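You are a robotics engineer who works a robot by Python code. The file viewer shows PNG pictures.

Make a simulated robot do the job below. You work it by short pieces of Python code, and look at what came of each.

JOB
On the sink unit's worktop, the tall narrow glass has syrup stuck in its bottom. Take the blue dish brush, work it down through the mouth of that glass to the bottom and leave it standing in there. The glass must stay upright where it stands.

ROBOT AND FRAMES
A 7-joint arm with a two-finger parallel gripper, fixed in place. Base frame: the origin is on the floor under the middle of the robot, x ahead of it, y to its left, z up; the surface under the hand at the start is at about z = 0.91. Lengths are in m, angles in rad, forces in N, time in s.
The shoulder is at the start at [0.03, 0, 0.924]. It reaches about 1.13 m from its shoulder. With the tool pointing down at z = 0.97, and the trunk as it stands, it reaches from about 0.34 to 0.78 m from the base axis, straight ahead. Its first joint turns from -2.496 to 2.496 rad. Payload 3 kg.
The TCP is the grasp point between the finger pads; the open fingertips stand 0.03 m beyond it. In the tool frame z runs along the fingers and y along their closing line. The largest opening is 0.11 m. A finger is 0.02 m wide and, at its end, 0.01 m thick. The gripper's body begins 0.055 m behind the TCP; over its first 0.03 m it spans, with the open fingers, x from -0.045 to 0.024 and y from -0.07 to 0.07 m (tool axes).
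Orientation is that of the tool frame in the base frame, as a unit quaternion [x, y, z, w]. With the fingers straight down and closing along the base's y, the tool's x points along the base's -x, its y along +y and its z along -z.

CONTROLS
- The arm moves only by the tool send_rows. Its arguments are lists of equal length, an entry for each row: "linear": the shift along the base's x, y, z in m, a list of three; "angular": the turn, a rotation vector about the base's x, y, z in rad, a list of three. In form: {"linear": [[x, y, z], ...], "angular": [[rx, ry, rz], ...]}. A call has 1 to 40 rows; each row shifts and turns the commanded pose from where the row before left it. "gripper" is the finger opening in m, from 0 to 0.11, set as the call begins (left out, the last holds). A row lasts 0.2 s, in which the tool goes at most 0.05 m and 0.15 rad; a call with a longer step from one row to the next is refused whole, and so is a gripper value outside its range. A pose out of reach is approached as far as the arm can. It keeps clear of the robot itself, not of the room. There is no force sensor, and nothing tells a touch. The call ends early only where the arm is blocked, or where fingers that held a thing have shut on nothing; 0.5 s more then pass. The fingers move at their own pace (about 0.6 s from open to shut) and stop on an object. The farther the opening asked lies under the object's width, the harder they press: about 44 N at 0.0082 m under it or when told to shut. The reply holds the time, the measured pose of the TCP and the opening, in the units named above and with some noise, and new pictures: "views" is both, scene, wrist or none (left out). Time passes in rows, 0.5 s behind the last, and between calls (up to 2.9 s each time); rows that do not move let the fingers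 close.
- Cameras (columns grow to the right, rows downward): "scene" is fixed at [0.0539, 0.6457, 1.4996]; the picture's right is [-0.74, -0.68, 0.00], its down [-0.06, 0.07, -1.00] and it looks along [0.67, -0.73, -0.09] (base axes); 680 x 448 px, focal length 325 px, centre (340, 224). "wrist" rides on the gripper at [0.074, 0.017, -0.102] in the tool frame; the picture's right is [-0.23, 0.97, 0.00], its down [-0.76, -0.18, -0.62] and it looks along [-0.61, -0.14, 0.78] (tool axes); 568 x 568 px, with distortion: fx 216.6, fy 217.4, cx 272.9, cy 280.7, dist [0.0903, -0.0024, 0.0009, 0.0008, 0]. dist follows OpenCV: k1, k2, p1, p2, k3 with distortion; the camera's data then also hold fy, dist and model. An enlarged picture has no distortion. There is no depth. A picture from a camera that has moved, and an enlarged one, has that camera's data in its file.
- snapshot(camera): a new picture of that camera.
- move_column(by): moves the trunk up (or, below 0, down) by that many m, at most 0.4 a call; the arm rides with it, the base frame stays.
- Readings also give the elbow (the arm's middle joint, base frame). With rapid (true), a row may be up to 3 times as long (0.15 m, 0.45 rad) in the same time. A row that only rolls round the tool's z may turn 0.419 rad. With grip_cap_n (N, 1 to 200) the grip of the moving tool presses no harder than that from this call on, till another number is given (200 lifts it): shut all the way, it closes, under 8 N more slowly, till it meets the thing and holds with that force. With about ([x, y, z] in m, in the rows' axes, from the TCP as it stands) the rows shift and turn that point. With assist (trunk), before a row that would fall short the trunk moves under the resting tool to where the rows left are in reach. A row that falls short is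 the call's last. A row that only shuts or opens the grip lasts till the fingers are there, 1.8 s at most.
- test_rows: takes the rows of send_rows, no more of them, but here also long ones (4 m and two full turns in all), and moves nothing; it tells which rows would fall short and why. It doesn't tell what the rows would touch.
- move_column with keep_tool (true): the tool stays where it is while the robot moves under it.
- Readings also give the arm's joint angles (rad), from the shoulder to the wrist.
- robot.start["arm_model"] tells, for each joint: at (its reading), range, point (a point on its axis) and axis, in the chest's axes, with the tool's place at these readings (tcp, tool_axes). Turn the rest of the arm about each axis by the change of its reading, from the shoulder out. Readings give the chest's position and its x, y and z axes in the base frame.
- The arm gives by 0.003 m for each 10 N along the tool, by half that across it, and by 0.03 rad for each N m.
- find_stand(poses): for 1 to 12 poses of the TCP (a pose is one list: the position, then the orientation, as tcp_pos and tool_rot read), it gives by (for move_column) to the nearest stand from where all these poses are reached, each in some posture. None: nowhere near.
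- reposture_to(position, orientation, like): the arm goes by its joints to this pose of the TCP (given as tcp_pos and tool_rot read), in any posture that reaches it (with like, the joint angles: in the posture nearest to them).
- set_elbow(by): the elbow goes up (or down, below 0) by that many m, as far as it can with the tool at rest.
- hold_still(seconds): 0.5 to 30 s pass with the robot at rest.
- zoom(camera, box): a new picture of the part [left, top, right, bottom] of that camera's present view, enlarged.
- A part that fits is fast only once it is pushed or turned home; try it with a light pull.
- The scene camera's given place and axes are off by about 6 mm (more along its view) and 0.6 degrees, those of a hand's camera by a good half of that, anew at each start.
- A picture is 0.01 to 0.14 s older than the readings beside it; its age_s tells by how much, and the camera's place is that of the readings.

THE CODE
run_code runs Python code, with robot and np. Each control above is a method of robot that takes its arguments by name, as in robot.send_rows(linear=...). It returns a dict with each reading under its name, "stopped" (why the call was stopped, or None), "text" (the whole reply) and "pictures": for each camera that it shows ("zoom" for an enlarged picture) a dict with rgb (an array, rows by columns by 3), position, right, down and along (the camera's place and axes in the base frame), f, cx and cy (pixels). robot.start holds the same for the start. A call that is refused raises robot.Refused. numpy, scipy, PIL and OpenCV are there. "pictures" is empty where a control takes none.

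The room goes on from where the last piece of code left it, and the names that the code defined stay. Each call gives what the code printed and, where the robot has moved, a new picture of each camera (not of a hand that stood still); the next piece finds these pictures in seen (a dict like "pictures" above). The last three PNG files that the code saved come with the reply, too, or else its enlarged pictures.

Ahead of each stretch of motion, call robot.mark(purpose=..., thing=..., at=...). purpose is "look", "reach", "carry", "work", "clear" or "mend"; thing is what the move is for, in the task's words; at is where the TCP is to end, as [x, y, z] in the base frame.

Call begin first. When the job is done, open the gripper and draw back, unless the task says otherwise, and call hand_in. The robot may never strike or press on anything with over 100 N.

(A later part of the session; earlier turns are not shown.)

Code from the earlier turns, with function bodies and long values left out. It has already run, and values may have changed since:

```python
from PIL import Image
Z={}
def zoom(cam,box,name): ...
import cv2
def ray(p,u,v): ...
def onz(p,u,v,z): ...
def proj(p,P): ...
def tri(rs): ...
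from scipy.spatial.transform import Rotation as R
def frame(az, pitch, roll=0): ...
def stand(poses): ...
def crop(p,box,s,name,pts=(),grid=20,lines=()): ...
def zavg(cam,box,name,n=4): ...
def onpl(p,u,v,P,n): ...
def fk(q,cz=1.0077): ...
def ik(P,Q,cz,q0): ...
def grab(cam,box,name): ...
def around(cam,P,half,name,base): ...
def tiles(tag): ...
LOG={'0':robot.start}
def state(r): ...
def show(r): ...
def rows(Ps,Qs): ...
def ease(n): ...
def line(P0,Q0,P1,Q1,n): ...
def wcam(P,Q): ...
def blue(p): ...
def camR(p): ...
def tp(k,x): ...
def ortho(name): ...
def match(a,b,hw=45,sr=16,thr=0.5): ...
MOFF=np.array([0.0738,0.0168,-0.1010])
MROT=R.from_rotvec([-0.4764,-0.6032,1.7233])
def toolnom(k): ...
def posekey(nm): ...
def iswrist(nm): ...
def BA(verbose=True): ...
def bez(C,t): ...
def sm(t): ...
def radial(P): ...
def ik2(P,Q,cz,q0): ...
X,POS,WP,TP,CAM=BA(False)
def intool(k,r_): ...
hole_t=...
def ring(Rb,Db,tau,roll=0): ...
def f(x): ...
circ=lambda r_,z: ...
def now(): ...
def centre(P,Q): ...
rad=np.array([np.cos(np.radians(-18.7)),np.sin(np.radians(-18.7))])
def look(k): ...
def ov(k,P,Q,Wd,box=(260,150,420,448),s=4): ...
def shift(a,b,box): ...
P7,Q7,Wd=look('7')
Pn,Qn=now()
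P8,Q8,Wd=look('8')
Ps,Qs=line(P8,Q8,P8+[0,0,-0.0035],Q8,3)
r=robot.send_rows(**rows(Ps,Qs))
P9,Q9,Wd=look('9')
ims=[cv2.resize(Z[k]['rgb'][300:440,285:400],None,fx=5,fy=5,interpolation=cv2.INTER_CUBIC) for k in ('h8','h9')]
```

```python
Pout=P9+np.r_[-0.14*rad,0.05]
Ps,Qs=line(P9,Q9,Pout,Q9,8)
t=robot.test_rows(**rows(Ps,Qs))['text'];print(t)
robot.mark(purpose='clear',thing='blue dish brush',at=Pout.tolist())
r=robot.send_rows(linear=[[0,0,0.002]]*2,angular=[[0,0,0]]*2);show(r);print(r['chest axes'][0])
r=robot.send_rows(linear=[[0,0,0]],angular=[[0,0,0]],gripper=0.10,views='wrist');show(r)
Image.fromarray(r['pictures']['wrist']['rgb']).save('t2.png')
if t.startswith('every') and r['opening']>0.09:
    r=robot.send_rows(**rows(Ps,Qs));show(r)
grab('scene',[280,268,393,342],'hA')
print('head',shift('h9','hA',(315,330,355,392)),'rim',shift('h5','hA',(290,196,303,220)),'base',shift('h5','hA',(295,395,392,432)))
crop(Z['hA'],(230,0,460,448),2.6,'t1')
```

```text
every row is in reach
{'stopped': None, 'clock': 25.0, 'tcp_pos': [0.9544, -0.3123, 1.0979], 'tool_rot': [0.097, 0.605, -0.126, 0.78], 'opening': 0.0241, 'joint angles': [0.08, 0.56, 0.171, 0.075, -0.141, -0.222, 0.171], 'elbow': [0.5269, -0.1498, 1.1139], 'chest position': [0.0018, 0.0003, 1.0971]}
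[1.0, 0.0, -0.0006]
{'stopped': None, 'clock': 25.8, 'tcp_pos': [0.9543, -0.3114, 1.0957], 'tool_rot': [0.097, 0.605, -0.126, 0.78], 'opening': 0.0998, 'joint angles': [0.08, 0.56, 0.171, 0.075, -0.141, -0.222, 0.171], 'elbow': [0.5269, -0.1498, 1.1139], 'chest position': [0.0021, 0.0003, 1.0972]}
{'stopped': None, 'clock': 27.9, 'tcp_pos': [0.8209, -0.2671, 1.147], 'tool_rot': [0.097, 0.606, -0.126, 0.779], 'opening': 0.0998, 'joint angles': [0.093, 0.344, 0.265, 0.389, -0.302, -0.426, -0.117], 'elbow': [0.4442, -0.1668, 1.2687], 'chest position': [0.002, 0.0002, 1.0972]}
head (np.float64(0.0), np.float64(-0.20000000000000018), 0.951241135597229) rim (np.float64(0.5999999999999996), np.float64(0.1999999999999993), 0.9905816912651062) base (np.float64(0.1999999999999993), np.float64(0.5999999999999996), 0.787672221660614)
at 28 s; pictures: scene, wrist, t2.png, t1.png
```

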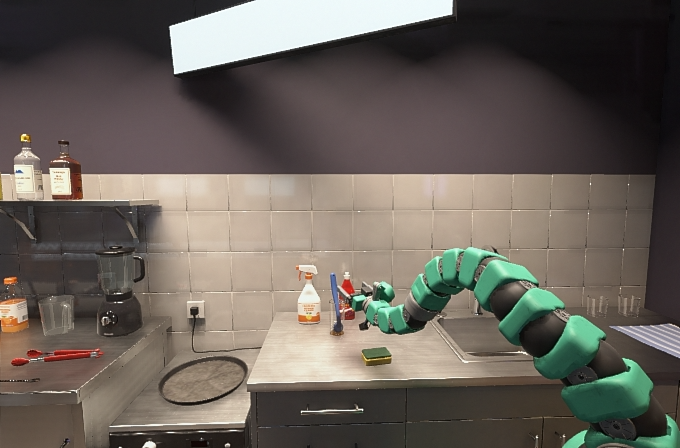

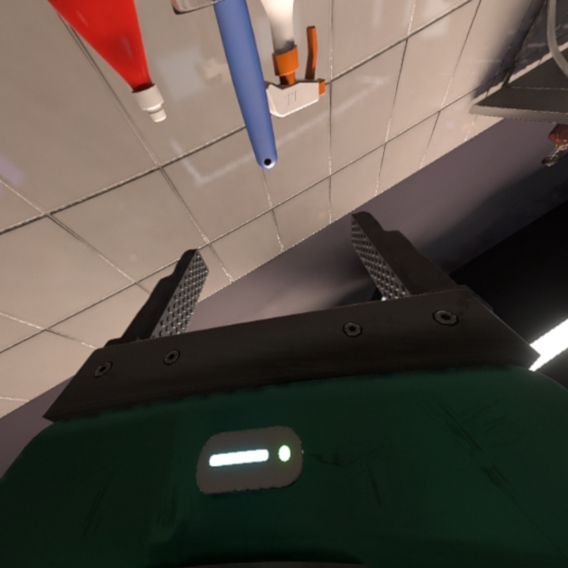

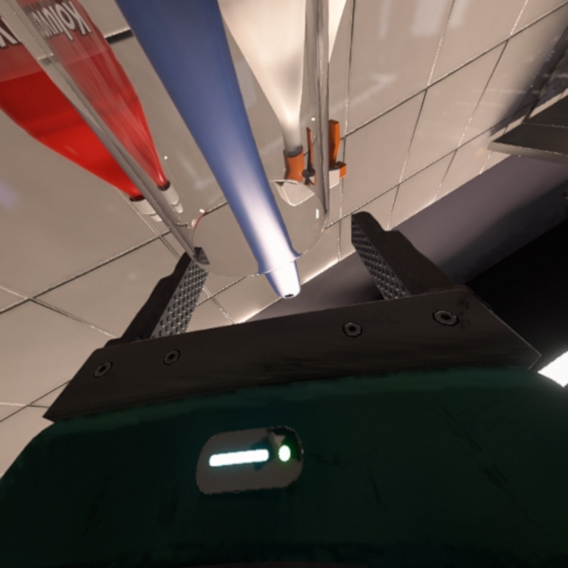

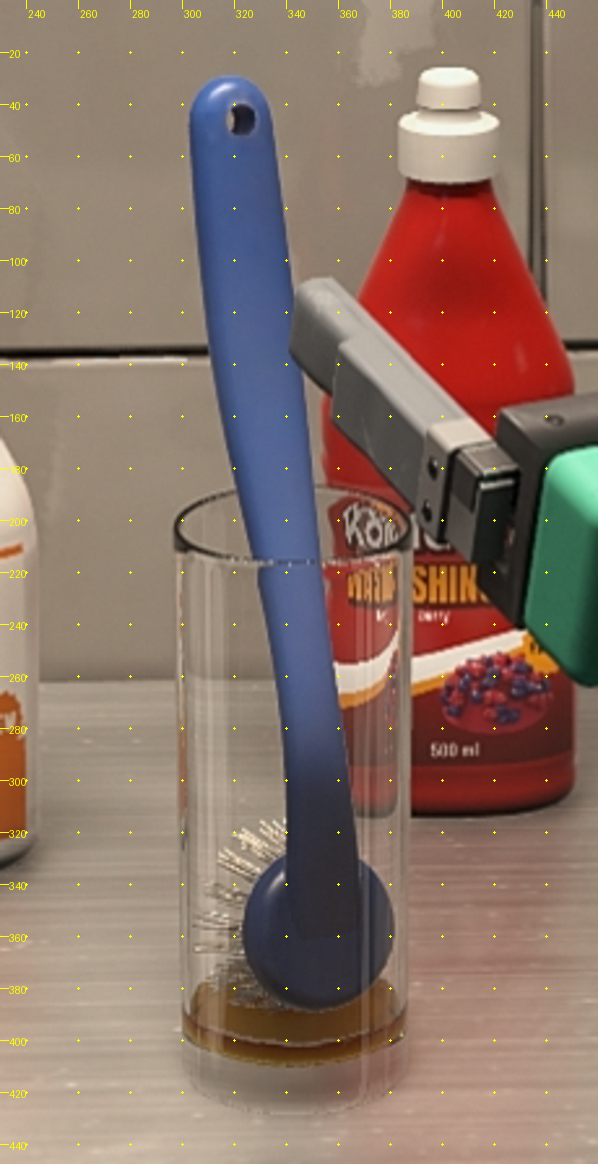

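```python
LOG['A']=r;Z['WA']=robot.snapshot(camera='wrist')['pictures']['wrist']
grab('wrist',[220,114,316,210],'WAb')
PA,QA=toolnom('A');c=dict(Z['WAb']);c['position']=PA+QA.apply(MOFF+X[6:9]);c['right'],c['down'],c['along']=(QA*R.from_rotvec(X[9:12])*MROT).as_matrix().T
g=Z['WAb']['rgb'].mean(2)[255:315,255:315];ys,xs=np.where(g<60);u,v=xs.mean()+255.5,ys.mean()+255.5
hole,er=tri([ray(c,u,v),ray(CAM('hA'),230+241/2.6,119/2.6)])
h9=P9+Q9.apply(hole_t);print(u,v,hole,er,'when held',h9,'lowest bristle',centre(P9,Q9)[1]+hole[2]-h9[2])
grab('scene',[240,250,440,410],'end')
Image.fromarray(np.hstack([Z['a']['rgb'],Z['end']['rgb']])).save('t1.png')
```

```text
281.17015341701534 275.72175732217573 [ 0.9795 -0.3191  1.1635] [np.float64(0.00025418981756067263), np.float64(0.0002541898175606239)] when held [ 0.9787 -0.3181  1.1643] lowest bristle 0.9231383562142224
at 28 s; pictures: t1.png
```

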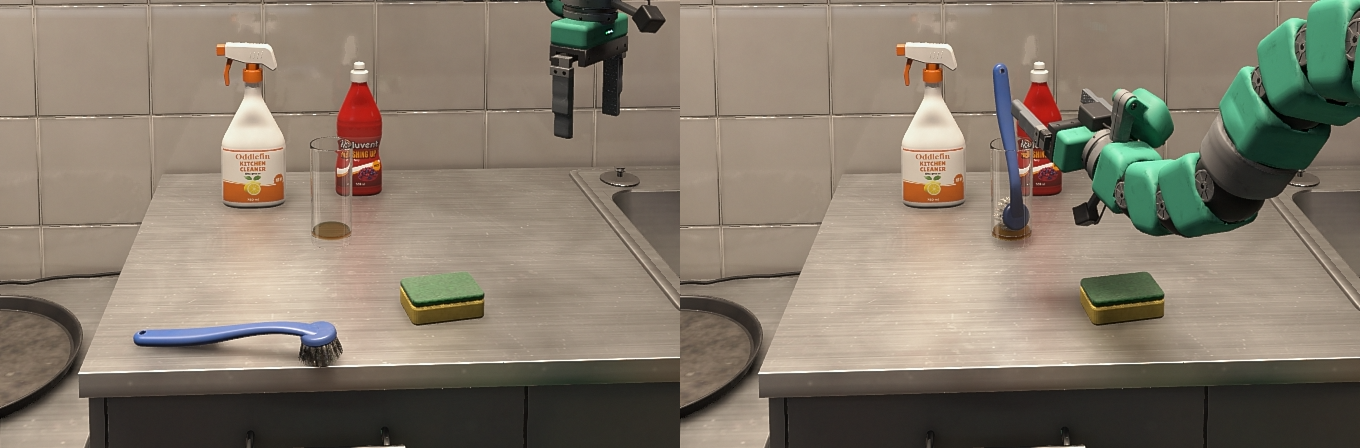

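Request:
hand_in()

```text
Handed in.
```

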